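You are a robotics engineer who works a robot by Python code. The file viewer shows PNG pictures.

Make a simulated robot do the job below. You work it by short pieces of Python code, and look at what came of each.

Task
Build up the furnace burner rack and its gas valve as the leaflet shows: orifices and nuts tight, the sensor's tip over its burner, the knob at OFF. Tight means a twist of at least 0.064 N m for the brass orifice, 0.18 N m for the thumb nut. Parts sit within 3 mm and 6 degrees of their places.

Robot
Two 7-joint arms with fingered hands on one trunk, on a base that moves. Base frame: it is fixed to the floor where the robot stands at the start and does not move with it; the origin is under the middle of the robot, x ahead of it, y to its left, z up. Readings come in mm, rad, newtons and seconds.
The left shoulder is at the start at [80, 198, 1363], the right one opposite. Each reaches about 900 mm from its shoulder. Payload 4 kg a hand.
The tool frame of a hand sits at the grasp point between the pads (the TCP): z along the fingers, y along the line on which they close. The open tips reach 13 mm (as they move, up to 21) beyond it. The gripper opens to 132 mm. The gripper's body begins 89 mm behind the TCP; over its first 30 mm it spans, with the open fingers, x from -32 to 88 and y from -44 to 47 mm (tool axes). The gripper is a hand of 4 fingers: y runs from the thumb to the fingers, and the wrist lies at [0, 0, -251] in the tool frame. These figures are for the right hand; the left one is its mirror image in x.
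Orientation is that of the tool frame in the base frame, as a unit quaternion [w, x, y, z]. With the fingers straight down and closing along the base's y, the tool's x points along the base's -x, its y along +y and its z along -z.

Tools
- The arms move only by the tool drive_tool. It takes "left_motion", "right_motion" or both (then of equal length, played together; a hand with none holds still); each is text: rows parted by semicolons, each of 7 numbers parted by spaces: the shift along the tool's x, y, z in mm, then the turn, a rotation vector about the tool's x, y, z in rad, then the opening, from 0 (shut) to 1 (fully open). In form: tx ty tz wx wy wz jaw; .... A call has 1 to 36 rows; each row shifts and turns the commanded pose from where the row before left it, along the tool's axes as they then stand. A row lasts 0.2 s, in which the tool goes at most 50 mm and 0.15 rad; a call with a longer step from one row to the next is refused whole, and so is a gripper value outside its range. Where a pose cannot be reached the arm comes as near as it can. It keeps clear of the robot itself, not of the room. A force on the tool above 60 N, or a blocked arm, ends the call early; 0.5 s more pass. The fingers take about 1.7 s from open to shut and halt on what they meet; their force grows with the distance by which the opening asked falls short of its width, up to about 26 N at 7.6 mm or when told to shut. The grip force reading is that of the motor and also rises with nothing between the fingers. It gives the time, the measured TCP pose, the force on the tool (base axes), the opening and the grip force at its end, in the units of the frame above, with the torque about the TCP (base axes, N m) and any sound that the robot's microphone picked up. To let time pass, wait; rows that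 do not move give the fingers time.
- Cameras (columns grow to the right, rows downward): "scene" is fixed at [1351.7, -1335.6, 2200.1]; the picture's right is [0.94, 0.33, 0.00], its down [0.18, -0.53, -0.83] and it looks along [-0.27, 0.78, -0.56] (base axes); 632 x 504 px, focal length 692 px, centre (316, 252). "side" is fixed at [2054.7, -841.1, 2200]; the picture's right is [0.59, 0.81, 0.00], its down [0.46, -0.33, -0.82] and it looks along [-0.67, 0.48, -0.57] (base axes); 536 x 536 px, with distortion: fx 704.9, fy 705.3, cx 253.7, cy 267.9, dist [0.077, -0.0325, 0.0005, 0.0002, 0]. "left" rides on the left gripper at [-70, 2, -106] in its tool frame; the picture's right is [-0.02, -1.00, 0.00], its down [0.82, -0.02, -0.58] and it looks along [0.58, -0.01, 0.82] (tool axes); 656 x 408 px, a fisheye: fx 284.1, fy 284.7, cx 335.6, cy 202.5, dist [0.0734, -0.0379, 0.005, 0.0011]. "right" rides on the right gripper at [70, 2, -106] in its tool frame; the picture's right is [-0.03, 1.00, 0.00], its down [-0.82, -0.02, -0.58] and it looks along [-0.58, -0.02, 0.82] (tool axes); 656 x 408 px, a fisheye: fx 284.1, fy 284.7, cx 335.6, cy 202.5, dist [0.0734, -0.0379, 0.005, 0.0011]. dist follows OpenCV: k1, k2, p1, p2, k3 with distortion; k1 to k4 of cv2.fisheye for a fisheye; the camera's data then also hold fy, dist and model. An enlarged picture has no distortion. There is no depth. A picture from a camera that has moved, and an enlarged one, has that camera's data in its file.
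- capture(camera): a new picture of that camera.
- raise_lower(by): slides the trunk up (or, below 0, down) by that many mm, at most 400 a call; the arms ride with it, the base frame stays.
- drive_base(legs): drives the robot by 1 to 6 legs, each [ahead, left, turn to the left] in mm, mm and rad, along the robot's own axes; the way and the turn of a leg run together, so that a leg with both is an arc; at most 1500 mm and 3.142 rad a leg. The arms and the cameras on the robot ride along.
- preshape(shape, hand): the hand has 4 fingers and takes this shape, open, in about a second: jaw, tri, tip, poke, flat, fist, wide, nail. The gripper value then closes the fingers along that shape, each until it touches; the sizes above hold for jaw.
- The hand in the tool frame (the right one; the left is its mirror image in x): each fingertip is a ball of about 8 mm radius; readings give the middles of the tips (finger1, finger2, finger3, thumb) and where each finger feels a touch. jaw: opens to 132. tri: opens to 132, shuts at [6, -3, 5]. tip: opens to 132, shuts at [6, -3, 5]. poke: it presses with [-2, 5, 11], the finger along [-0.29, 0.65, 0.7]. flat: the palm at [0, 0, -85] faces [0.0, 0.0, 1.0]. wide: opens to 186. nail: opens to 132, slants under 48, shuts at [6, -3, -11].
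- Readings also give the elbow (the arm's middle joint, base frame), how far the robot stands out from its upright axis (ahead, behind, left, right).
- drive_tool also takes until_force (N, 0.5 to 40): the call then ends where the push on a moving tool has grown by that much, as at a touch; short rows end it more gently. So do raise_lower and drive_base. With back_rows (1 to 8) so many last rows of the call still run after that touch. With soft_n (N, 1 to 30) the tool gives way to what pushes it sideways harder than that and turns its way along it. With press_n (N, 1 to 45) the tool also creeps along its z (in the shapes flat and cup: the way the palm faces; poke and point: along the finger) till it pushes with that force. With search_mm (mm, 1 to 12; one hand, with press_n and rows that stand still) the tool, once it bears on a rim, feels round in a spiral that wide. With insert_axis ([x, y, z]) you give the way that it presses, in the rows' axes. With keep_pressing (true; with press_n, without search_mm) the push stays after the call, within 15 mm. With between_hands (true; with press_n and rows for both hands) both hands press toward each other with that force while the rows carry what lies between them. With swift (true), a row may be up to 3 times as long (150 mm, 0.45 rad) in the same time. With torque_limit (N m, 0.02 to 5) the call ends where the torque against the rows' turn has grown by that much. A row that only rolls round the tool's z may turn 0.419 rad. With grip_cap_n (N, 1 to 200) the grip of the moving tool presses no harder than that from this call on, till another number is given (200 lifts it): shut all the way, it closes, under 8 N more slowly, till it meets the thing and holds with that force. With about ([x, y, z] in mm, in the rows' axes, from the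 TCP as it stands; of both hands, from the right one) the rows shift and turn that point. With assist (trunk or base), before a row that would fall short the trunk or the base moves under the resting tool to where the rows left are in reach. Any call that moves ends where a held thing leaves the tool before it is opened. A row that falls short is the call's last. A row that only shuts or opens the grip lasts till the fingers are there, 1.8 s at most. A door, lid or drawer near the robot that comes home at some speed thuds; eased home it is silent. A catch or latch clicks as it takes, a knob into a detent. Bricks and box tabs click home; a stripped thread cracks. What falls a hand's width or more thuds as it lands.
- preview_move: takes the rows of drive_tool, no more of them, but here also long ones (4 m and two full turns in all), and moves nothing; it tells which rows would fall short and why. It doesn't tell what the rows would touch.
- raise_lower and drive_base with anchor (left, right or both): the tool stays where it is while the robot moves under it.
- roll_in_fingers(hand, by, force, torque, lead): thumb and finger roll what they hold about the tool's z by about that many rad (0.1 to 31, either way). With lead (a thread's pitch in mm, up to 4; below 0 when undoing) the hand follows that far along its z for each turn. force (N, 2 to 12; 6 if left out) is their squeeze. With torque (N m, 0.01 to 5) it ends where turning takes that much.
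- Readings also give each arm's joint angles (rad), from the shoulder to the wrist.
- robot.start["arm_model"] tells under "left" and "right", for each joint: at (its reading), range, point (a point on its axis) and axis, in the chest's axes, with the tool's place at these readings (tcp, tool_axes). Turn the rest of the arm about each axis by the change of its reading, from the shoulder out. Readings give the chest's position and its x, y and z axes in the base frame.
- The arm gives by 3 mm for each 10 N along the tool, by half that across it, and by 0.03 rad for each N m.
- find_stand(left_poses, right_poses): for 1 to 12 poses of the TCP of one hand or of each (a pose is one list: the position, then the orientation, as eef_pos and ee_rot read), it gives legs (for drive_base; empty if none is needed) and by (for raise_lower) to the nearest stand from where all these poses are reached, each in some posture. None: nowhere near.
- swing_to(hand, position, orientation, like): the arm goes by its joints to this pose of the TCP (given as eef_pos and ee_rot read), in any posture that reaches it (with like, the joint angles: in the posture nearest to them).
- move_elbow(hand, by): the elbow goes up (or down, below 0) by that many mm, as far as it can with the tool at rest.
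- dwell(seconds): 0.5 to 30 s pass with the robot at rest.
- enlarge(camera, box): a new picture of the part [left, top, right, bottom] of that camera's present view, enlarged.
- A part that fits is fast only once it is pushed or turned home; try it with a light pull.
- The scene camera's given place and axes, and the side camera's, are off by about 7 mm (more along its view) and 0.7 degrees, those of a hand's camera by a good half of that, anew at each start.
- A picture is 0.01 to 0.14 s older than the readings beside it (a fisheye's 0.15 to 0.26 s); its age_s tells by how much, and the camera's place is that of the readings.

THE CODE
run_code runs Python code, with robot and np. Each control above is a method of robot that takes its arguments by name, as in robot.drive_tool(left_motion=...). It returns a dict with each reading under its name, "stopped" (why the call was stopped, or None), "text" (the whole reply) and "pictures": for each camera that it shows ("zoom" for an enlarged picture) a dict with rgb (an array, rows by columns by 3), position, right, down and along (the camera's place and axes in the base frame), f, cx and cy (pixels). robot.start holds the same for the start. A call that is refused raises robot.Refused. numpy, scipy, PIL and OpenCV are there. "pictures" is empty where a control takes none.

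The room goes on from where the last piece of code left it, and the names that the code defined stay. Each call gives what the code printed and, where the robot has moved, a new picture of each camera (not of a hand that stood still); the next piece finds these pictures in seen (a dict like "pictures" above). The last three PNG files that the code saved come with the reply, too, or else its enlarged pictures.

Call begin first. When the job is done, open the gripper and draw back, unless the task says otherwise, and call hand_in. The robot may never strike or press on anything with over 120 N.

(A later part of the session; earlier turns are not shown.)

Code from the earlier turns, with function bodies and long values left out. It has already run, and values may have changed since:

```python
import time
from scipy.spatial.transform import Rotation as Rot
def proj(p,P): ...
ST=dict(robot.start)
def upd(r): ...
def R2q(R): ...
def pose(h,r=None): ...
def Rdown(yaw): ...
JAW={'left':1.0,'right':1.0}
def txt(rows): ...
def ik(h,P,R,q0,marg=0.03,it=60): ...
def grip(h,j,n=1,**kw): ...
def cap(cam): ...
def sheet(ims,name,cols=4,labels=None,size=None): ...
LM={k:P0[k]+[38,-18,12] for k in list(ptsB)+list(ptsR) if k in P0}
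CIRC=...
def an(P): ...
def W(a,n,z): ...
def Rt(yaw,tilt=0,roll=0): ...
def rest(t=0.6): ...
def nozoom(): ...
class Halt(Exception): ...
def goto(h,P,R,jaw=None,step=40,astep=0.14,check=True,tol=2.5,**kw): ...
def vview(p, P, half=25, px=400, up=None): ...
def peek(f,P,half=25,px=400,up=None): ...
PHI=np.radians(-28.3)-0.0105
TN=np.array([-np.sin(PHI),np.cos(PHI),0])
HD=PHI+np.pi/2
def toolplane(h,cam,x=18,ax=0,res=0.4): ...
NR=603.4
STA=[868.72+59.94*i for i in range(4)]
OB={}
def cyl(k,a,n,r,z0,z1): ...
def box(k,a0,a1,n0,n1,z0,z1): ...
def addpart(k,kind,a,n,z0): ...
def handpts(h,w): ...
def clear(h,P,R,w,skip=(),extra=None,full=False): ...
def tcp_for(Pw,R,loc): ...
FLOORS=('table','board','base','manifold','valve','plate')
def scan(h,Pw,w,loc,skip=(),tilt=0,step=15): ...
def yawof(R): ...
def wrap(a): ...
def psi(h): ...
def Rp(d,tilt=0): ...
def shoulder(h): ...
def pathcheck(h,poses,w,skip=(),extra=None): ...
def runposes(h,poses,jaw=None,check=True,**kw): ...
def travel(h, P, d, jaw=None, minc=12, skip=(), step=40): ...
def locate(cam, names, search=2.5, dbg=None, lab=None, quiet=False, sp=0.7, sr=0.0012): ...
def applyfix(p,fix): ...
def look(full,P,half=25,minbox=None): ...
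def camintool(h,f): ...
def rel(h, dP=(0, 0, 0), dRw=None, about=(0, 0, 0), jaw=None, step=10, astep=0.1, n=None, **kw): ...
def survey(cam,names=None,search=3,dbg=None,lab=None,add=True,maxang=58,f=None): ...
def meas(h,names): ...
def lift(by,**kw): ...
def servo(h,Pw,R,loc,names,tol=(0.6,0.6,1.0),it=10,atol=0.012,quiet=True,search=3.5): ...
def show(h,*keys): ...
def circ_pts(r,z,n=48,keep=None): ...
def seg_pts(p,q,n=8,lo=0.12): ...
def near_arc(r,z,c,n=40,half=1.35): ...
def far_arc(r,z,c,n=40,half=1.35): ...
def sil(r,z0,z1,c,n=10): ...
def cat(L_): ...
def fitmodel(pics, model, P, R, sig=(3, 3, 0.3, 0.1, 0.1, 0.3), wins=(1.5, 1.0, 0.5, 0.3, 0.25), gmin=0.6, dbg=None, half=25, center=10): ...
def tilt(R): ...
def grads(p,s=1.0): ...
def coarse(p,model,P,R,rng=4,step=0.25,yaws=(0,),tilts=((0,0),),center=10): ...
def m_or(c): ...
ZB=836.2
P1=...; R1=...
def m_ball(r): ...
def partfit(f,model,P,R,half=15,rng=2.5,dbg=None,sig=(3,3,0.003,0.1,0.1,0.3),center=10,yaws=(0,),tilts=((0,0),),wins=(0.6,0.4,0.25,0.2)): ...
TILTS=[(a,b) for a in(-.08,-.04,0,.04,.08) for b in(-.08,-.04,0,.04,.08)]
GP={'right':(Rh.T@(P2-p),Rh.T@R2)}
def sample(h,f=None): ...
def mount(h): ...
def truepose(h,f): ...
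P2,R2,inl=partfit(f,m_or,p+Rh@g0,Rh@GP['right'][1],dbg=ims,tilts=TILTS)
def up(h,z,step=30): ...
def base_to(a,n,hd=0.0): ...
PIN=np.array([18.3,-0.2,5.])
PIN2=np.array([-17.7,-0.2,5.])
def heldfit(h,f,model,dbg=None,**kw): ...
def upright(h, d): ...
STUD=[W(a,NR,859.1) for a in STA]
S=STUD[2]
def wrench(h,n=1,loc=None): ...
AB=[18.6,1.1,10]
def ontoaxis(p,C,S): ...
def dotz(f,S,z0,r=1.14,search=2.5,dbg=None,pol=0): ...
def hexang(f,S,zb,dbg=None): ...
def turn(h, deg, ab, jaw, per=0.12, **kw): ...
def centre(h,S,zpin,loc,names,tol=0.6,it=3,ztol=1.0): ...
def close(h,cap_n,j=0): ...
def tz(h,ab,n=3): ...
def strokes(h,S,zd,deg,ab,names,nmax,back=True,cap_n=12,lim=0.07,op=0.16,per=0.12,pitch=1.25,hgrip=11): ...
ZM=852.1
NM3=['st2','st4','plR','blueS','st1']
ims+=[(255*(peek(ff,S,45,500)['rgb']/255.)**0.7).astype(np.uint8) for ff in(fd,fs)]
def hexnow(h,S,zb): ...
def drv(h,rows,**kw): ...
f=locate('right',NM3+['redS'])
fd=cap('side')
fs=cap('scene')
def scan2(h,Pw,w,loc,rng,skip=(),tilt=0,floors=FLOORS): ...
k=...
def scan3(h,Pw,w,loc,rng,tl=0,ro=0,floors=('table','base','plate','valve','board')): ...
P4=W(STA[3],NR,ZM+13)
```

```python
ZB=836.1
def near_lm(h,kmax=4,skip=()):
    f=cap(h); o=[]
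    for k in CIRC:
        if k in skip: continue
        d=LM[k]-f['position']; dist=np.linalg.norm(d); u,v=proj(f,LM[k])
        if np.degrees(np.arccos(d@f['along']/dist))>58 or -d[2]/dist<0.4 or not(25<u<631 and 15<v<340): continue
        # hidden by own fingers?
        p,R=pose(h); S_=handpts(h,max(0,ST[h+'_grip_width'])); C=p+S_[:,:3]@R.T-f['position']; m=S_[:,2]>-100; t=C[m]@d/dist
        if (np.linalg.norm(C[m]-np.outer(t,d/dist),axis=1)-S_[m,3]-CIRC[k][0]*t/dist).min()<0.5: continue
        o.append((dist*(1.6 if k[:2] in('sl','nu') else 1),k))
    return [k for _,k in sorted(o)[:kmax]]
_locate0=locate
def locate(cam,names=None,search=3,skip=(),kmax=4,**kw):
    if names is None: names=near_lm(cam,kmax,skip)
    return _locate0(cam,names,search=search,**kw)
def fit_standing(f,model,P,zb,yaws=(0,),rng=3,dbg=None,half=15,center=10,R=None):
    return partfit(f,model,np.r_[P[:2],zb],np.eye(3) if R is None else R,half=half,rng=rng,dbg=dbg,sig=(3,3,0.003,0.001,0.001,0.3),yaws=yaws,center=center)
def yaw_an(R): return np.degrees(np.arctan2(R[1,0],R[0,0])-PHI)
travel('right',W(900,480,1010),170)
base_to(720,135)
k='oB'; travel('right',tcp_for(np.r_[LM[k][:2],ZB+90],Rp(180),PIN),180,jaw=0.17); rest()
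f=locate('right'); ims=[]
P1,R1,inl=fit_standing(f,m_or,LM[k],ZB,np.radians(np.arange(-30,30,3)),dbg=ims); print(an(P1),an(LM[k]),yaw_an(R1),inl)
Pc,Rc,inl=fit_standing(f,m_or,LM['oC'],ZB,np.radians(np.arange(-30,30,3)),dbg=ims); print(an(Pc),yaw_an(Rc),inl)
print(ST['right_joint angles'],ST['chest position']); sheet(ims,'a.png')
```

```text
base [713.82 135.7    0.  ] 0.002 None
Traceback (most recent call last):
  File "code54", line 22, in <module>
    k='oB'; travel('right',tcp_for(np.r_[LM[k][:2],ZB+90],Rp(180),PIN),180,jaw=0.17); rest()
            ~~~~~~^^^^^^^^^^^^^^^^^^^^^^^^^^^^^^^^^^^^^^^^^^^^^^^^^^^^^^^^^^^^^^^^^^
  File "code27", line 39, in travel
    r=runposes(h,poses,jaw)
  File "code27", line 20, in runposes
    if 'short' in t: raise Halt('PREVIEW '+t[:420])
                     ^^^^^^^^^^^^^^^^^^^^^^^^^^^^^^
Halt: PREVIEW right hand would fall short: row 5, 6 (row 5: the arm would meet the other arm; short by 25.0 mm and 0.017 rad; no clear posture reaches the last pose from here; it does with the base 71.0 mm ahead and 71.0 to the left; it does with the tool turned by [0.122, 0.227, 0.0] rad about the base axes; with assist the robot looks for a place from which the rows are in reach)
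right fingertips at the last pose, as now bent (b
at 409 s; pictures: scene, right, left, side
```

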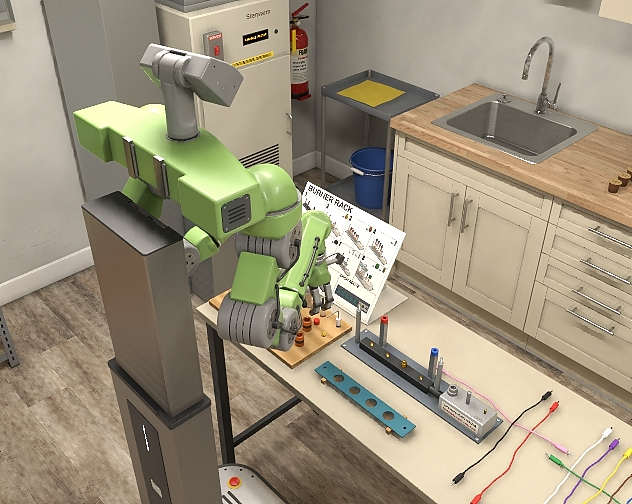

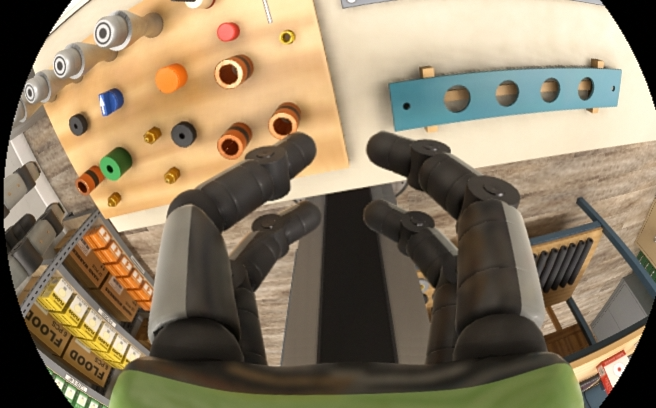

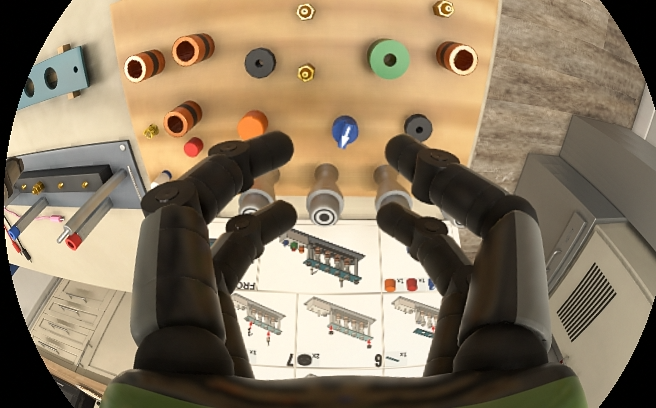

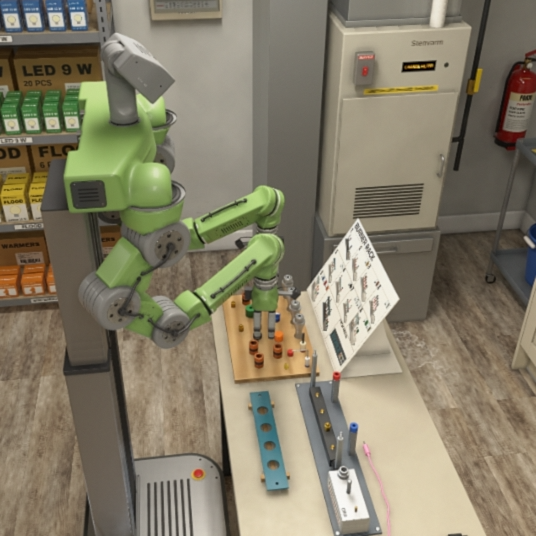

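```python
def chestT(): return np.array(ST['chest position']),np.array(ST['chest axes']).T
c,A=chestT()
Pl=np.array([78.5+430*np.cos(0.6),197.5+430*np.sin(0.6),-330]); Rl=Rt(0.6+np.pi,-0.0)
for tl in(0,0.3,0.5):
  for q0 in([0.6,-0.3,1.6,0.5,1.1,-2.6,-0.4],[0.6,0,1.0,1.0,1.1,-2.6,-0.4]):
    Rl=Rot.from_rotvec(-tl*np.array([-np.sin(0.6),np.cos(0.6),0])).as_matrix()@Rdown(0.6+np.pi)
    q,e=ik('left',Pl+250*np.sin(tl)*np.array([np.cos(0.6),np.sin(0.6),0])*0.5,Rl,q0); print(tl,q,e)
tl=0.5; Rl=Rot.from_rotvec(-tl*np.array([-np.sin(0.6),np.cos(0.6),0])).as_matrix()@Rdown(0.6+np.pi); Pl2=Pl+250*np.sin(tl)*np.array([np.cos(0.6),np.sin(0.6),0])*0.5
q,e=ik('left',Pl2,Rl,[0.6,-0.3,1.6,0.5,1.1,-2.6,-0.4]); print(q,e,an(c+A@Pl2),an(ST['left_eef_pos']))
rel('left',[0,0,25])
r=upd(robot.swing_to(hand='left',position=[float(x) for x in c+A@Pl2],orientation=R2q(A@Rl),like=[float(x) for x in q])); print(r['stopped'],r['left_joint angles'],an(r['left_eef_pos']),r['stands out'],r['chest position'])
```

```text
0 [ 0.6  -0.22  1.58  0.61  1.05 -2.59 -0.52] 0.07115768095927369
0 [ 0.6  -0.16  1.39  0.83  1.27 -2.83 -0.3 ] 0.004407171350569431
0.3 [ 0.6  -0.33  1.38  1.04  0.81 -2.25 -0.76] 0.0298416211257398
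0.3 [ 0.6  -0.14  1.    1.36  0.98 -2.49 -0.59] 0.0004639822056930025
0.5 [ 0.6  -0.37  1.23  1.26  0.65 -1.98 -0.92] 0.0016977311552757674
0.5 [ 0.6  -0.13  0.8   1.59  0.77 -2.19 -0.8 ] 0.08982640795982864
[ 0.6  -0.37  1.23  1.26  0.65 -1.98 -0.92] 0.0016977311552757674 [ 241.61  618.58 1082.71] [ 527.3   514.53 1006.  ]
None [0.614, -0.34, 1.168, 1.29, 0.67, -1.993, -0.927] [ 240.36  619.64 1083.3 ] [531.0, 275.0, 535.0, 334.0] [697.5, -226.9, 1423.1]
at 412 s; pictures: scene, left, side
```

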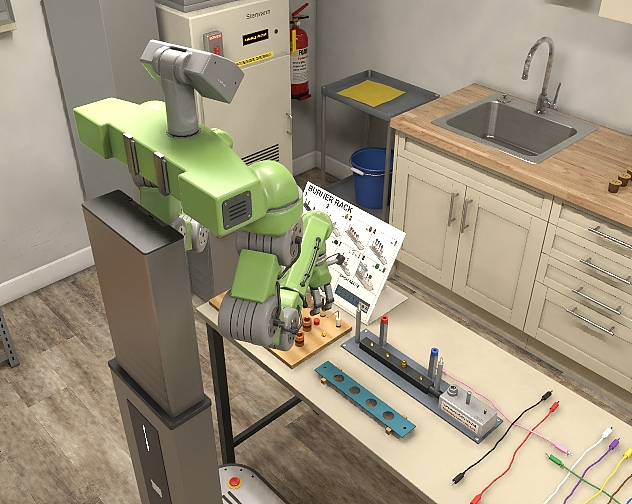

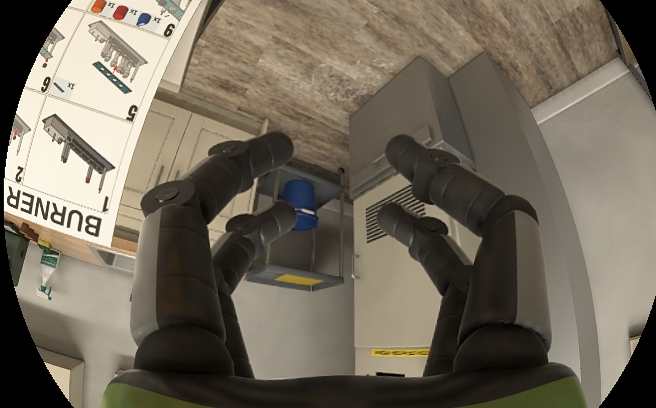

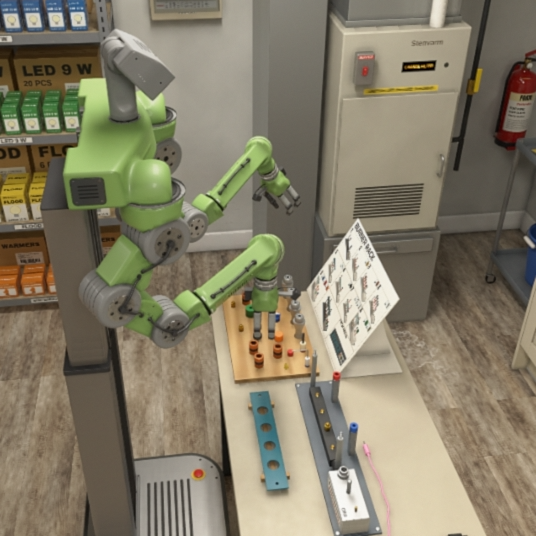

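```python
k='oB'; travel('right',tcp_for(np.r_[LM[k][:2],ZB+90],Rp(180),PIN),180,jaw=0.17); rest()
f=locate('right'); ims=[]
P1,R1,inl=fit_standing(f,m_or,LM[k],ZB,np.radians(np.arange(-30,30,3)),dbg=ims); print(an(P1),an(LM[k]),yaw_an(R1),inl)
Pc,Rc,inl=fit_standing(f,m_or,LM['oC'],ZB,np.radians(np.arange(-30,30,3)),dbg=ims); print(an(Pc),yaw_an(Rc),inl)
print(ST['right_joint angles'],ST['chest position']); sheet(ims,'a.png')
```

```text
locate right [ 1.9   2.06  0.75  0.49 -0.65 -0.32] {'oB': 0.04, 'green': 0.12, 'oA': 0.02}
[553.87 436.01 836.1 ] [553.93 435.98 858.07] 40.35918446786855 0.85
[554.32 490.65 836.1 ] 57.1393316019899 1.0
[-1.066, -0.176, 0.876, 1.108, 2.316, 2.274, -1.323] [694.8, -226.1, 1419.0]
at 414 s; pictures: scene, right, side, a.png
```

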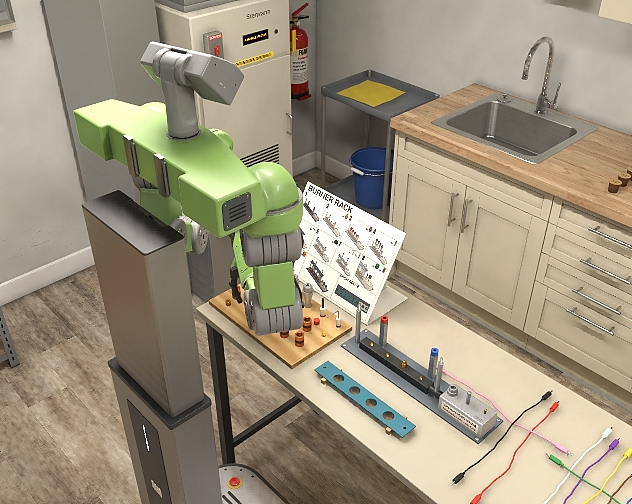

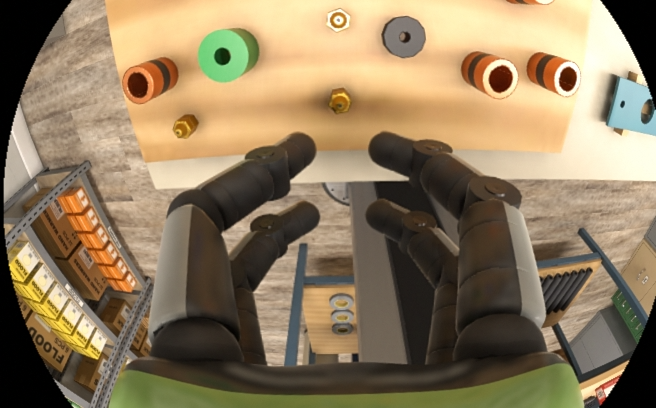

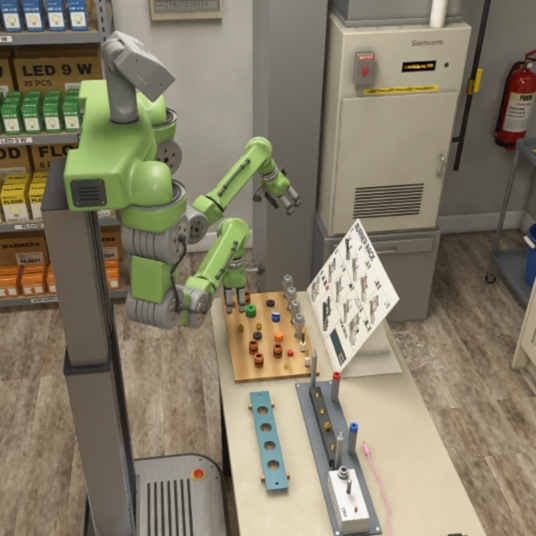

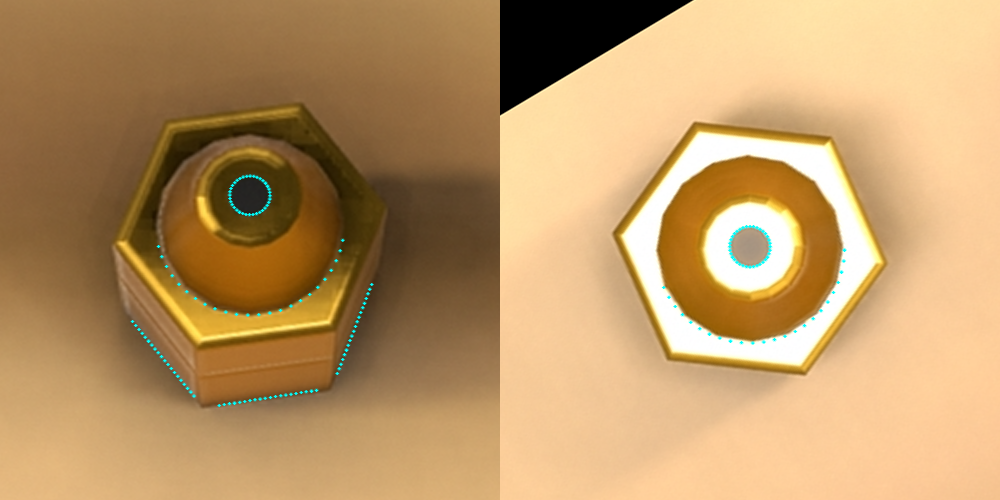

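```python
def servo(h,Pw,R,loc,names=None,tol=(0.6,0.6,1.0),it=10,atol=0.012,skip=(),uf=5,fn=None,kmax=4):
    tol=np.array(tol); log=[]
    for i in range(it+1):
        rest(0.5); f=locate(h,names,quiet=True,search=3.5,sp=1.0,skip=skip,kmax=kmax); p,Rh=truepose(h,f)
        e=(np.array(Pw) if fn is None else fn(f))-(p+Rh@np.array(loc,float)); dR=R@Rh.T; ea=Rot.from_matrix(dR).as_rotvec()
        et=Rh.T@e; ok=(abs(et)<tol).all() and np.linalg.norm(ea)<atol
        if ok or i==it:
            print('  servo it',i,'e(tool)',et,'ang',an(ea)*1000,'n',f['n'],'OK' if ok else 'NOT OK'); f['ok']=ok; return f
        g=0.75 if np.linalg.norm(e)<2.5 else 0.95
        r=rel(h,e*g,Rot.from_rotvec(ea*0.7).as_matrix() if np.linalg.norm(ea)>0.007 else None,loc,step=4,until_force=uf)
        if r['stopped']: raise Halt('touch in servo %s'%et)
def approach(h,Pg,d,loc,jaw,above=40,skip=(),minc=4,tol=(0.6,0.35,0.8),lmskip=(),fn=None):
    R=Rp(d); w=jaw*132
    c=pathcheck(h,[(tcp_for(Pg+[0,0,z],R,loc),R) for z in np.arange(0,above+1,5)],w,tuple(skip)+('board','manifold','valve','base','table')); print('  descent clearance',c)
    if c[1]<minc: raise Halt('clearance')
    travel(h,tcp_for(Pg+[0,0,above],R,loc),d,jaw=jaw,minc=minc,skip=skip)
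    f=servo(h,Pg+[0,0,above],R,loc,tol=(1,1,2),skip=lmskip)
    p,Rh=truepose(h,f); r=rel(h,Pg+[0,0,2]-(p+Rh@np.array(loc)),step=5,until_force=3)
    if r['stopped']: raise Halt('touch on the way down')
    return servo(h,Pg,R,loc,tol=tol,skip=lmskip,fn=fn)
def pick_or(k,P1,R1,d,hg=12.5):
    h='right'; ims=[]
    f=approach(h,np.r_[P1[:2],ZB+hg],d,[18.3,0.4,5],0.17,skip=[k])
    if not f['ok']: raise Halt('servo')
    P1,R1,inl=fit_standing(f,m_or,P1,ZB,R=R1,dbg=ims); p,Rh=truepose(h,f); GP[h]=(Rh.T@(P1-p),Rh.T@R1); print('  before grip',GP[h][0])
    close(h,7); close(h,12); show(h)
    OB.pop(k); CIRC.pop(k)
    rel(h,[0,0,40],step=8); rest(); f=locate(h,quiet=True); heldfit(h,f,m_or,ims,tilts=TILTS); return ims
ims=pick_or('oB',P1,R1,160.4); sheet(ims,'a.png')
```

```text
descent clearance ('green', np.float64(23.737728636801947))
  servo it 2 e(tool) [-0.18  0.14  0.54] ang [ 0.67 -3.46  1.87] n 4 OK
  servo it 4 e(tool) [0.18 0.08 0.05] ang [ 1.54 -2.22  2.16] n 4 OK
  before grip [18.46  0.38 17.55]
   force [-0.1, -1.1, 0.1] | ft_torque [0.0, -0.01, -0.02] | grip_width 4.4 | gripper_force 11.6 | tcp [548.75 417.74 851.6 ] psi 160.2
   > right_mean force: [0.11, -0.64, 0.11]
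   > right_touch: [[19.3, 8.3, 5.5], -, -, [18.7, -5.7, 5.0]]
   > stops so far: 2, the hardest at 62 N
  held: at [554.92 435.47 876.15] tilt [-0.77 -0.4 ] inl 1.00 tool [18.66  1.58 17.54]
at 429 s; pictures: scene, right, side, a.png
```

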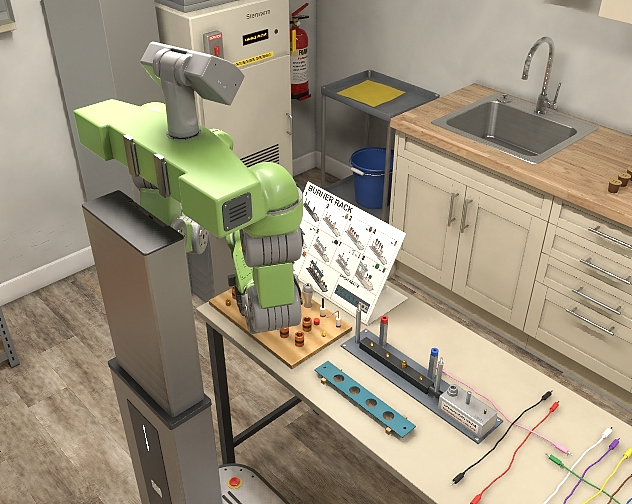

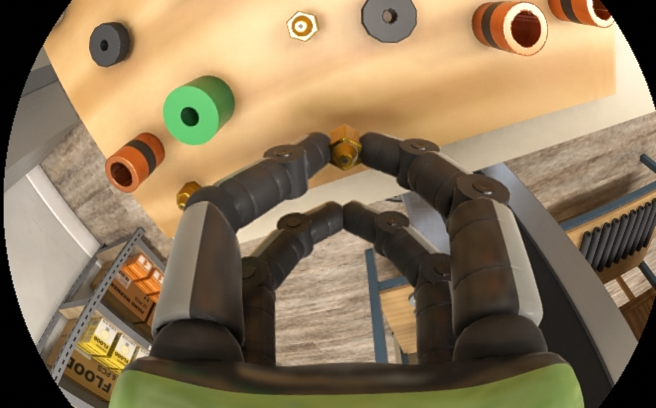

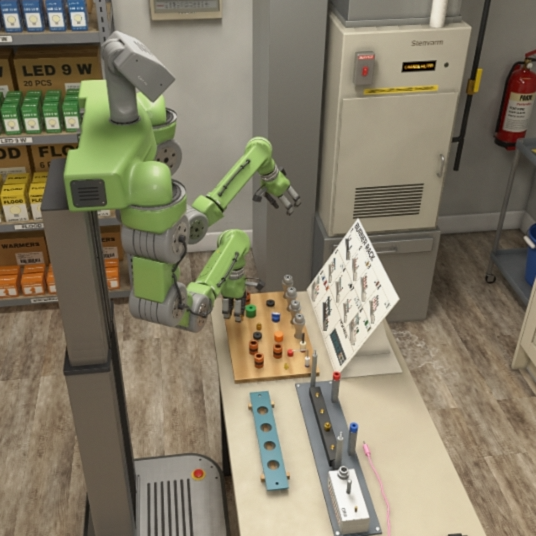

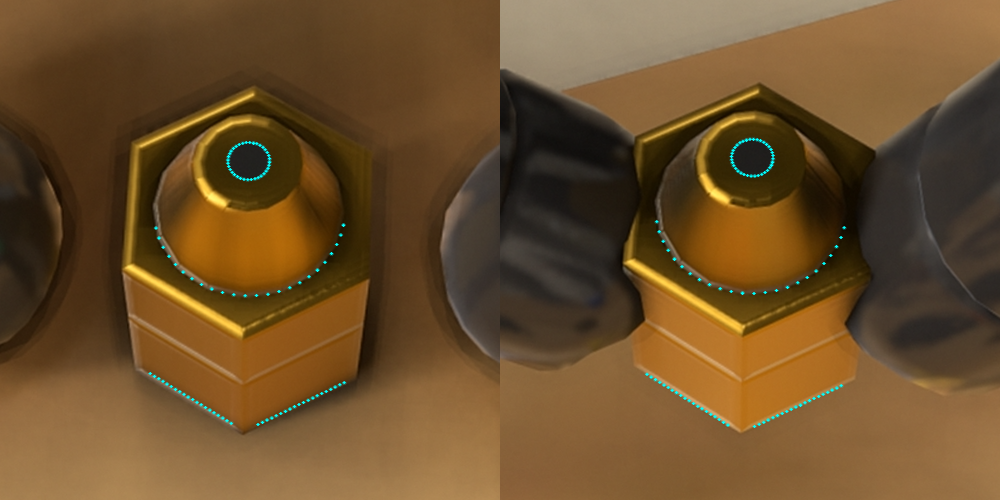

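```python
def carry_pose(h='right',d=None,z=1010,fw=360,inw=70):
    c,A=chestT(); P=c+A@np.array([fw,(-197.5+inw),0]); P[2]=z; return P
def home(d=None,z=1010):
    h='right'; p,R=pose(h)
    if p[2]<z-25: up(h,z-20)
    travel(h,carry_pose(z=z),psi(h) if d is None else d)
def put_or_above(S,d):
    h='right'; g=GP[h][0]; ims=[]
    travel(h,tcp_for(np.r_[S[:2],1000],Rp(d),g),d)
    rest(); f=locate(h,quiet=True); heldfit(h,f,m_or,tilts=TILTS); R=upright(h,d); g=GP[h][0]
    print('  lean',tilt(-R),'clear',pathcheck(h,[(tcp_for(S+[0,0,z],R,g),R) for z in np.arange(-4,140,4)],14,FLOORS))
    f=servo(h,np.r_[S[:2],990],R,g,tol=(1,1,3)); p,Rh=truepose(h,f)
    r=rel(h,S+[0,0,30]-(p+Rh@g),step=5,until_force=4)
    if r['stopped']: raise Halt('touch')
    f=servo(h,S+[0,0,30],R,g,tol=(1,1,2)); heldfit(h,f,m_or); g=GP[h][0]; p,Rh=truepose(h,f)
    r=rel(h,S+[0,0,4.5]-(p+Rh@g),step=5,until_force=4)
    if r['stopped']: raise Halt('touch')
    f=servo(h,S+[0,0,3.5],R,g,tol=(0.35,0.35,1.0)); heldfit(h,f,m_or,ims)
    return f,ims
home(); base_to(900,140); S=STUD[3]
f,ims=put_or_above(S,152)
fd=cap('side');fs=cap('scene'); ims+=[(255*(peek(ff,S+[0,0,40],80,500)['rgb']/255.)**0.7).astype(np.uint8) for ff in(fd,fs)]
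sheet(ims,'a.png'); print(ST['right_joint angles'],ST['chest position'])
```

```text
base [904.38 141.86   0.  ] 0.002 None
  held: at [1046.01  603.06 1000.54] tilt [-1.09  0.06] inl 0.99 tool [18.83  1.55 17.54]
  lean [1.1 0.1] clear ('postR', np.float64(8.431769987320344))
  servo it 1 e(tool) [-0.14  0.43  0.65] ang [-2.17  3.53  2.43] n 4 OK
  servo it 1 e(tool) [0.43 0.09 0.48] ang [-2.62  4.55  0.86] n 4 OK
  held: at [1048.27  602.86  889.59] tilt [-0.71  0.58] inl 0.99 tool [18.64  1.65 17.54]
  servo it 1 e(tool) [-0.25 -0.19  0.39] ang [-3.04  4.39  2.8 ] n 2 OK
  held: at [1048.83  603.77  862.99] tilt [-0.71 -0.11] inl 0.99 tool [18.86  1.53 17.54]
[-0.155, -0.346, 0.897, 1.121, 2.466, 2.047, -1.609] [859.3, -311.3, 1418.3]
at 448 s; pictures: scene, right, left, side, a.png
```

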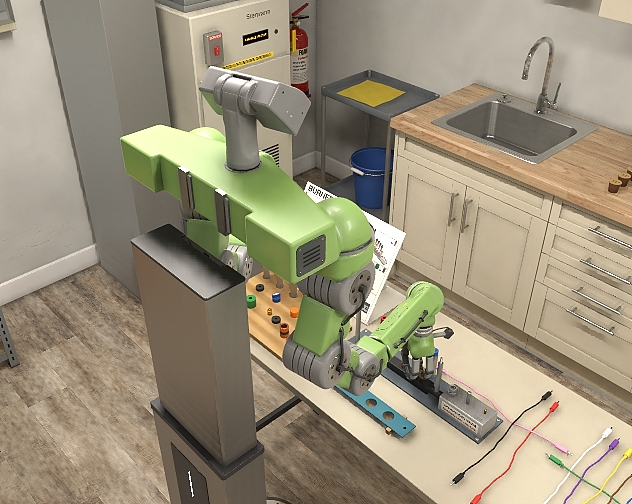

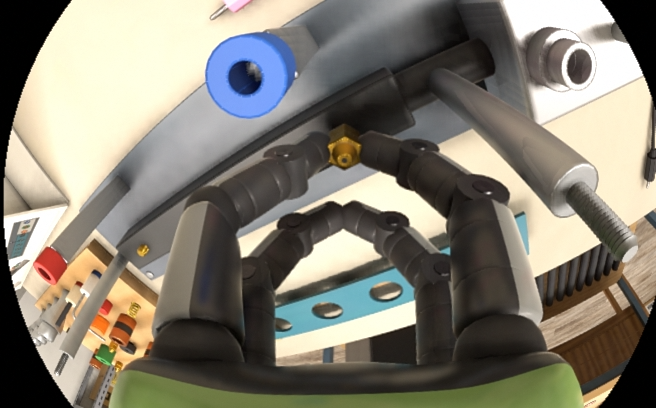

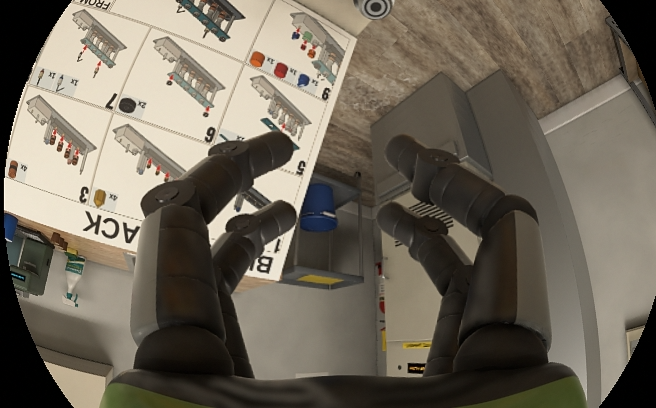

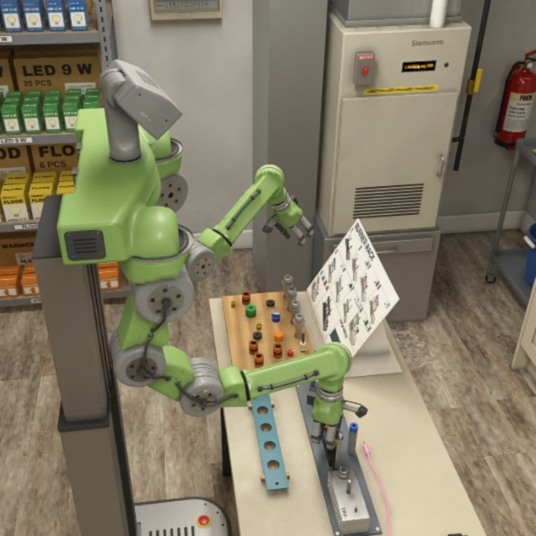

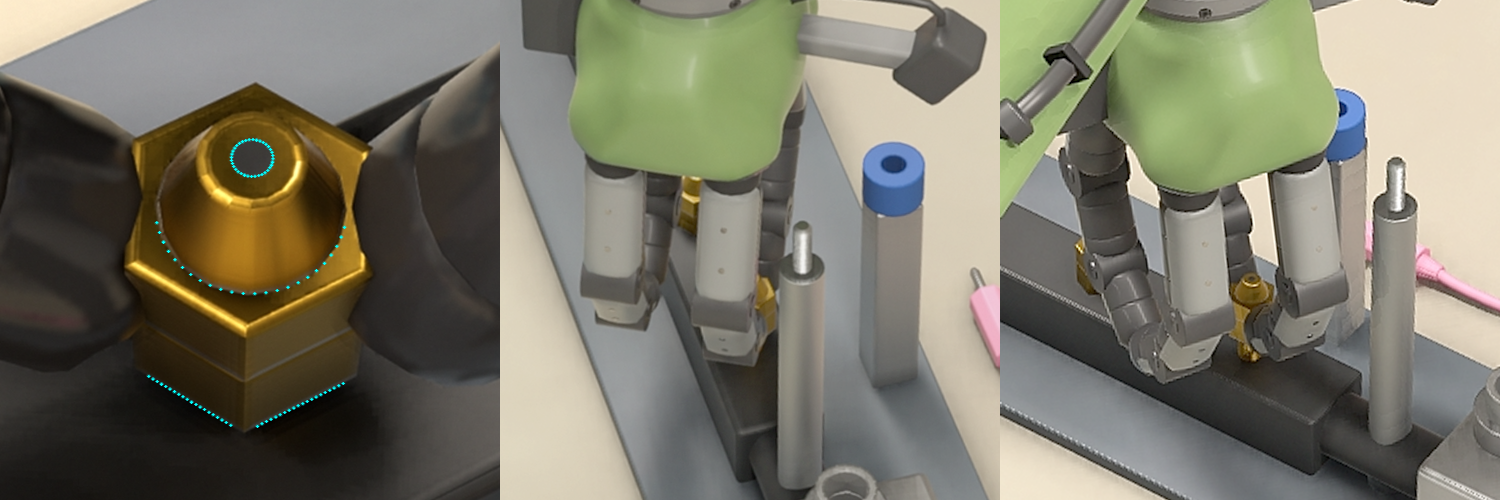

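```python
r=rel('right',[0,0,-8],step=0.8,until_force=2.5); show('right'); rest()
f=locate('right'); ims=[]; heldfit('right',f,m_or,ims); print('scene',dotz(cap('scene'),S,878.3,pol=1),'hand',dotz(f,S,878.3))
r=drv('right',[[0,0,0,0,0,0,0]]*5,press_n=2.5); show('right')
r=turn('right',28,AB,0,per=0.07,press_n=2.5,torque_limit=0.08); show('right'); print(tz('right',AB,2))
f=locate('right'); heldfit('right',f,m_or,ims); print('scene',dotz(cap('scene'),S,878.3,pol=1),'hand',dotz(f,S,878.3))
fd=cap('side');fs=cap('scene'); ims+=[(255*(peek(ff,S+[0,0,30],70,500)['rgb']/255.)**0.7).astype(np.uint8) for ff in(fd,fs)]
sheet(ims,'a.png',2)
```

```text
force [-0.8, 0.2, -0.2] | ft_torque [0.04, 0.01, 0.0] | grip_width 4.3 | gripper_force 11.5 | tcp [1038.59  587.76  871.1 ] psi 151.8
   > right_touch: [[19.4, 8.7, 5.3], -, -, [19.1, -6.3, 4.5]]
   > right joints allow a turn about the tool's z of: [4.712, -1.396]
   > stops so far: 2, the hardest at 62 N
  locate right [ 0.85 -0.15  0.73  0.11  0.71  0.21] {'blueS': 0.03, 'st1': 0.04}
  held: at [1048.47  603.45  855.58] tilt [-0.12 -0.76] inl 0.99 tool [18.65  1.35 17.54]
scene (np.float64(877.55), 0.4, np.float64(0.5), np.float64(0.07), 1.9) hand (np.float64(878.07), 0.02, np.float64(1.0), np.float64(0.01), 2.7)
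   force [-2.0, -1.1, 3.8] | ft_torque [0.0, -0.02, -0.02] | grip_width 4.3 | gripper_force 12.2 | tcp [1038.49  587.94  870.7 ] psi 151.9
   > right_mean force: [-1.03, -0.69, 2.14]
   > right_touch: [[18.9, 8.5, 4.8], -, -, [19.4, -5.9, 5.1]]
   > right joints allow a turn about the tool's z of: [4.712, -1.396]
   > stops so far: 2, the hardest at 62 N
   force [0.0, -0.1, 2.3] | ft_torque [0.01, -0.03, 0.0] | grip_width 4.2 | gripper_force 12.3 | tcp [1032.55  594.14  871.5 ] psi 123.6
   > right_touch: [[17.9, 8.1, 4.2], -, -, [18.7, -5.9, 5.4]]
   > right joints allow a turn about the tool's z of: [4.189, -1.92]
   > stops so far: 2, the hardest at 62 N
(0.000527973833729216, array([-0.19, -0.46,  1.29]))
  locate right [ 0.62 -0.08  0.02 -0.73  0.4  -1.09] {'blueS': 0.04, 'plR': 0.06}
  held: at [1048.28  603.43  855.08] tilt [-0.78 -0.41] inl 0.97 tool [18.7   1.53 17.54]
scene (np.float64(875.33), 2.22, np.float64(0.42), np.float64(0.06), 0.3) hand (np.float64(878.14), 0.21, np.float64(1.0), np.float64(0.01), 3.6)
at 455 s; pictures: scene, right, side, a.png
```

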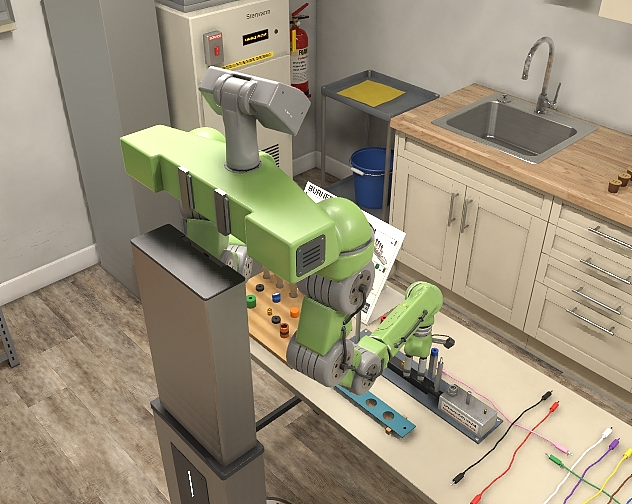

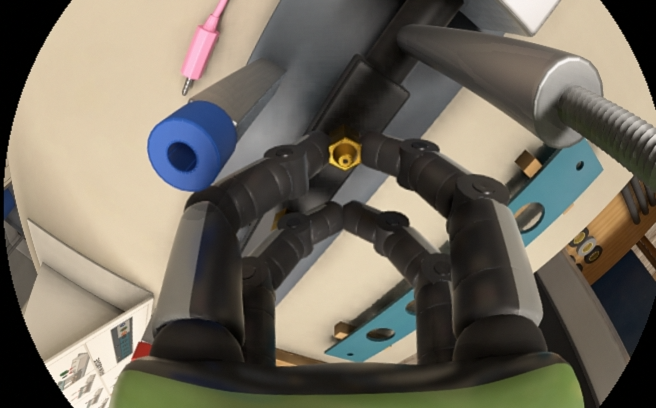

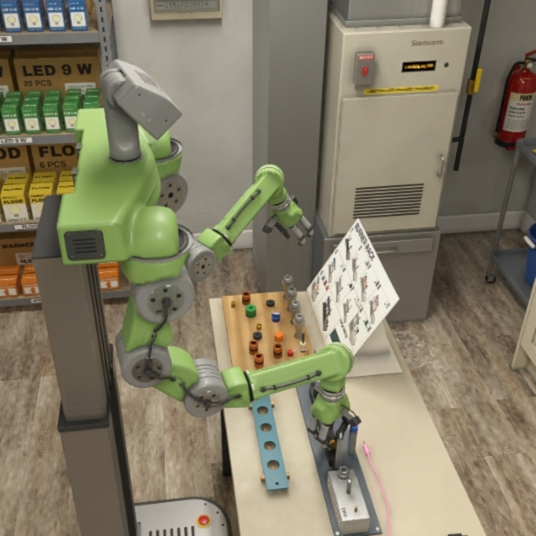

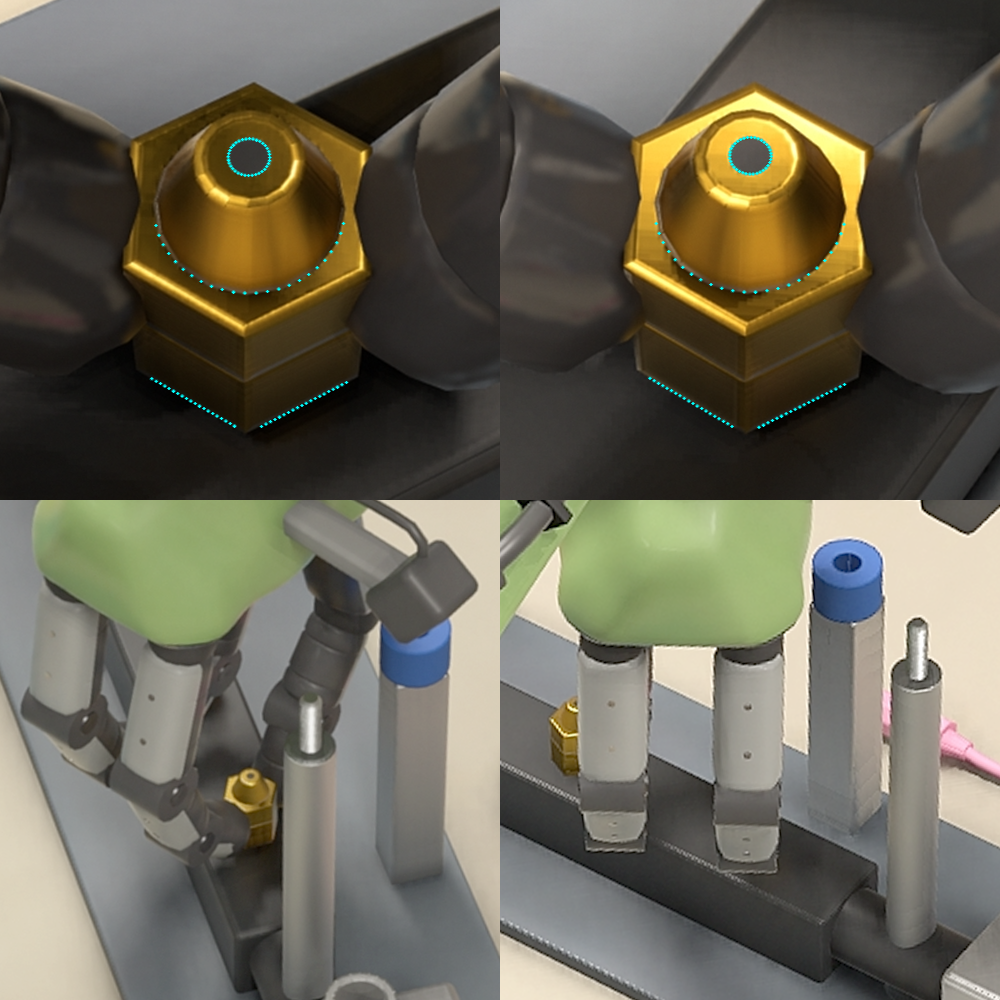

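```python
def centre(h,S,zpin,loc,d,tol=0.6,it=4,ztol=0.9,lmskip=()):
    for i in range(it+1):
        rest(0.5); f=locate(h,quiet=True,search=3,kmax=3,skip=lmskip); p,Rh=truepose(h,f); e=np.r_[S[:2],zpin]-(p+Rh@np.array(loc,float))
        ea=Rot.from_matrix(Rp(d)@Rh.T).as_rotvec()
        if np.linalg.norm(e)>8: raise Halt('far off %s'%e)
        if (np.linalg.norm(e[:2])<tol and abs(e[2])<ztol and np.linalg.norm(ea[:2])<0.012 and abs(ea[2])<0.03) or i==it: f['it']=i; f['e']=Rh.T@e; return f
        r=rel(h,e*0.85,Rot.from_rotvec(ea*0.8).as_matrix() if np.linalg.norm(ea)>0.009 else None,loc,step=3,until_force=5)
        if r['stopped']: raise Halt('touch while centring')
def strokes(h,S,zd,d0,d1,nmax,press=0,cap_n=12,lim=0.07,op=0.155,per=0.09,pitch=1.25,hgrip=12.5,fixed='side',hop=3.0,every=1):
    # from an open hand; turns from heading d0 down to d1
    loc=[AB[0],0.7,5]
    for i in range(nmax):
        back=np.radians((d0-psi(h)+180)%360-180)
        if abs(back)>0.05:
            n=int(np.ceil(abs(back)/0.12)); rows=[[0,0,-hop,0,0,0,op]]+[[0,0,0,0,0,-back/n,op]]*n
            r=drv(h,rows,about=list(AB),until_force=6)
            if r['stopped']: raise Halt('touch in back swing')
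            r=drv(h,[[0,0,hop/2,0,0,0,op]]*2,until_force=5)
            if r['stopped']: raise Halt('touch on the way down')
        f=centre(h,S,zd-22.25+hgrip,loc,d0); ps0=psi(h)
        close(h,cap_n); kw=dict(press_n=press) if press else {}
        r=turn(h,(ps0-d1+180)%360-180 if abs(d0-d1)<170 else d0-d1,AB,0,per=per,torque_limit=lim,**kw); st=r['stopped']
        t,F=tz(h,AB,2); done=(ps0-psi(h))%360; zd-=pitch*done/360
        if st or t>0.05: print('  turned %.0f torque %.3f F'%(done,t),F,'-> holding, zd %.2f'%zd); return zd,True
        grip(h,op); rest(0.5); d=None
        if i%every==every-1 or i==nmax-1:
            d=dotz(cap(fixed),S,zd,search=1.0,pol=1) if fixed else None
            if d is None or d[2]<0.85 or abs(d[1])>0.3 or d[4]<1.6: d=dotz(locate(h,quiet=True),S,zd,search=1.5); src='hand'
            else: src=fixed
        print('stroke',i,'it',f['it'],'turned %.0f torque %.3f'%(done,t),'F',F,'pred %.2f'%zd,(src,float(d[0]),d[1]) if d else '','j',ST[h+'_joint angles'][1:4],'chest %.0f'%ST['chest position'][2])
        if d and d[2]>0.8 and abs(d[0]-zd)<1: zd=zd+(0.6 if src!='hand' else 0.3)*(d[0]-zd)
    return zd,False
grip('right',0.155); rest(); print(dotz(cap('side'),S,878.2,pol=1))
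t=time.time(); zd,hit=strokes('right',S,878.2,154,124,4,press=2); print(time.time()-t); nozoom()
```

```text
(np.float64(878.43), -0.03, np.float64(1.0), np.float64(0.04), 2.5)
stroke 0 it 1 turned 30 torque 0.022 F [ 0.52 -0.74  1.54] pred 878.10 ('side', 878.42, -0.04) j [-0.279, 0.801, 1.143] chest 1419
stroke 1 it 1 turned 30 torque 0.030 F [ 0.15 -1.14  2.12] pred 878.19 ('side', 878.29, -0.04) j [-0.269, 0.796, 1.138] chest 1419
stroke 2 it 1 turned 30 torque -0.013 F [-0.51  0.79  1.59] pred 878.14 ('side', 878.26, -0.02) j [-0.265, 0.787, 1.143] chest 1420
stroke 3 it 3 turned 30 torque 0.017 F [1.51 0.47 1.62] pred 878.11 ('side', 878.09, -0.03) j [-0.267, 0.785, 1.152] chest 1418
149.9839301109314
at 502 s; pictures: scene, right, side, n.png
```

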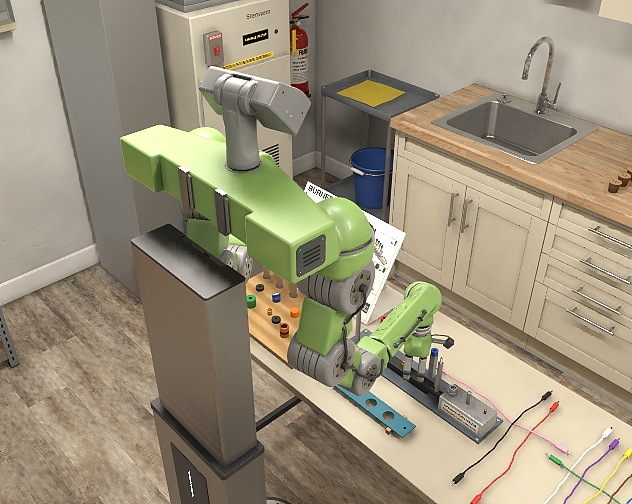

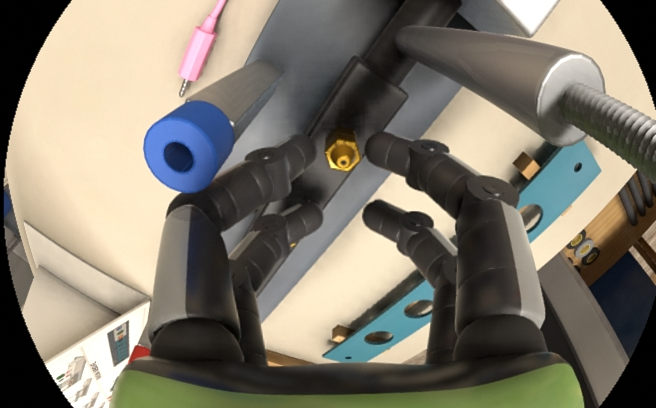

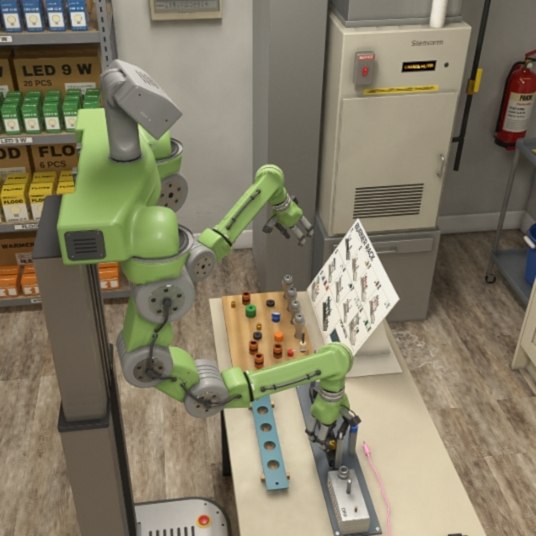

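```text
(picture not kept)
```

```python
t=time.time(); zd,hit=strokes('right',S,zd,154,124,11,every=3); print(zd,hit,time.time()-t); nozoom()
```

```text
stroke 0 it 2 turned 30 torque 0.050 F [-0.15 -0.71 -0.14] pred 877.99  j [-0.271, 0.787, 1.162] chest 1418
stroke 1 it 1 turned 29 torque 0.016 F [-1.2  -0.45 -0.13] pred 877.89  j [-0.264, 0.778, 1.162] chest 1418
stroke 2 it 0 turned 29 torque 0.028 F [-0.52 -0.81 -0.18] pred 877.79 ('side', 877.78, -0.02) j [-0.265, 0.771, 1.169] chest 1418
stroke 3 it 0 turned 30 torque 0.039 F [-0.59 -0.29 -0.24] pred 877.68  j [-0.258, 0.77, 1.168] chest 1418
stroke 4 it 1 turned 29 torque 0.023 F [ 0.28 -0.62 -0.08] pred 877.58  j [-0.258, 0.766, 1.173] chest 1418
stroke 5 it 2 turned 29 torque 0.022 F [ 0.32 -0.84  0.  ] pred 877.48 ('side', 877.5, -0.02) j [-0.251, 0.757, 1.171] chest 1418
stroke 6 it 0 turned 30 torque 0.012 F [-0.46 -1.03  0.33] pred 877.39  j [-0.251, 0.75, 1.18] chest 1418
stroke 7 it 1 turned 30 torque 0.026 F [ 0.01 -0.99  0.26] pred 877.28  j [-0.251, 0.749, 1.185] chest 1418
stroke 8 it 0 turned 30 torque 0.018 F [-0.2  -1.54 -0.07] pred 877.18 ('side', 876.98, 0.13) j [-0.251, 0.747, 1.189] chest 1418
stroke 9 it 0 turned 29 torque 0.003 F [-0.89  0.23  0.1 ] pred 876.96  j [-0.25, 0.74, 1.182] chest 1422
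stroke 10 it 0 turned 29 torque -0.005 F [-0.45 -0.28 -0.04] pred 876.86 ('side', 876.8, 0.12) j [-0.244, 0.733, 1.182] chest 1422
876.8223812659253 False 395.9544279575348
at 611 s; pictures: scene, side, n.png
```

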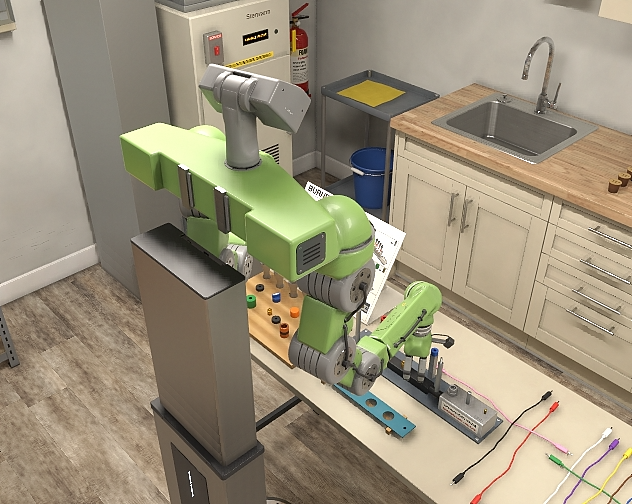

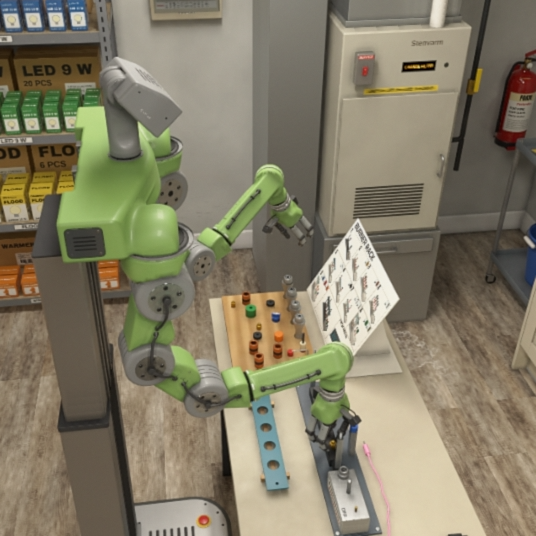

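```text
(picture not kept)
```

```python
def run_to_seat(S,zd,d0,d1,budget=400,**kw):
    t=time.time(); hit=False
    while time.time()-t<budget:
        zd,hit=strokes('right',S,zd,d0,d1,3,every=3,per=0.09 if zd>875.2 else 0.05,**kw)
        if hit and zd>875.1:
            tt,F=tz('right',AB,6); print('  recheck torque %.3f'%tt)
            if tt<0.05: grip('right',0.155); hit=False; continue
        if hit: break
    print('zd %.2f'%zd,hit,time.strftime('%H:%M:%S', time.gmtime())); return zd,hit
zd,hit=run_to_seat(S,zd,154,124); nozoom()
```

```text
stroke 0 it 1 turned 30 torque 0.004 F [ 1.27 -1.35 -0.01] pred 876.72  j [-0.237, 0.726, 1.182] chest 1422
stroke 1 it 0 turned 30 torque 0.001 F [ 0.83 -1.46  0.07] pred 876.61  j [-0.239, 0.723, 1.187] chest 1422
stroke 2 it 0 turned 30 torque -0.021 F [ 0.02 -0.23  0.2 ] pred 876.51 ('side', 876.44, 0.12) j [-0.236, 0.719, 1.185] chest 1422
stroke 0 it 4 turned 30 torque 0.002 F [-0.62 -0.46  0.12] pred 876.36  j [-0.241, 0.719, 1.194] chest 1422
stroke 1 it 2 turned 30 torque 0.022 F [-0.55  0.79  0.01] pred 876.26  j [-0.232, 0.712, 1.19] chest 1423
stroke 2 it 2 turned 29 torque -0.006 F [ 0.19 -0.73  0.19] pred 876.16 ('side', 876.18, 0.1) j [-0.23, 0.71, 1.194] chest 1423
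stroke 0 it 0 turned 30 torque 0.023 F [ 0.26 -0.35 -0.28] pred 876.07  j [-0.232, 0.707, 1.199] chest 1423
stroke 1 it 0 turned 29 torque 0.023 F [-0.33 -0.36 -0.07] pred 875.97  j [-0.23, 0.705, 1.201] chest 1423
stroke 2 it 0 turned 30 torque 0.002 F [-0.74  0.37 -0.05] pred 875.86 ('side', 875.86, 0.1) j [-0.229, 0.702, 1.201] chest 1423
stroke 0 it 0 turned 29 torque 0.046 F [-0.05 -0.07  0.17] pred 875.76  j [-0.23, 0.7, 1.208] chest 1423
stroke 1 it 0 turned 30 torque -0.002 F [-0.85 -0.67  0.07] pred 875.66  j [-0.227, 0.696, 1.208] chest 1423
stroke 2 it 1 turned 30 torque 0.000 F [-0.18 -0.11 -0.14] pred 875.55 ('side', 875.54, 0.11) j [-0.227, 0.688, 1.203] chest 1426
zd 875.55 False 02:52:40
at 734 s; pictures: scene, side, n.png
```

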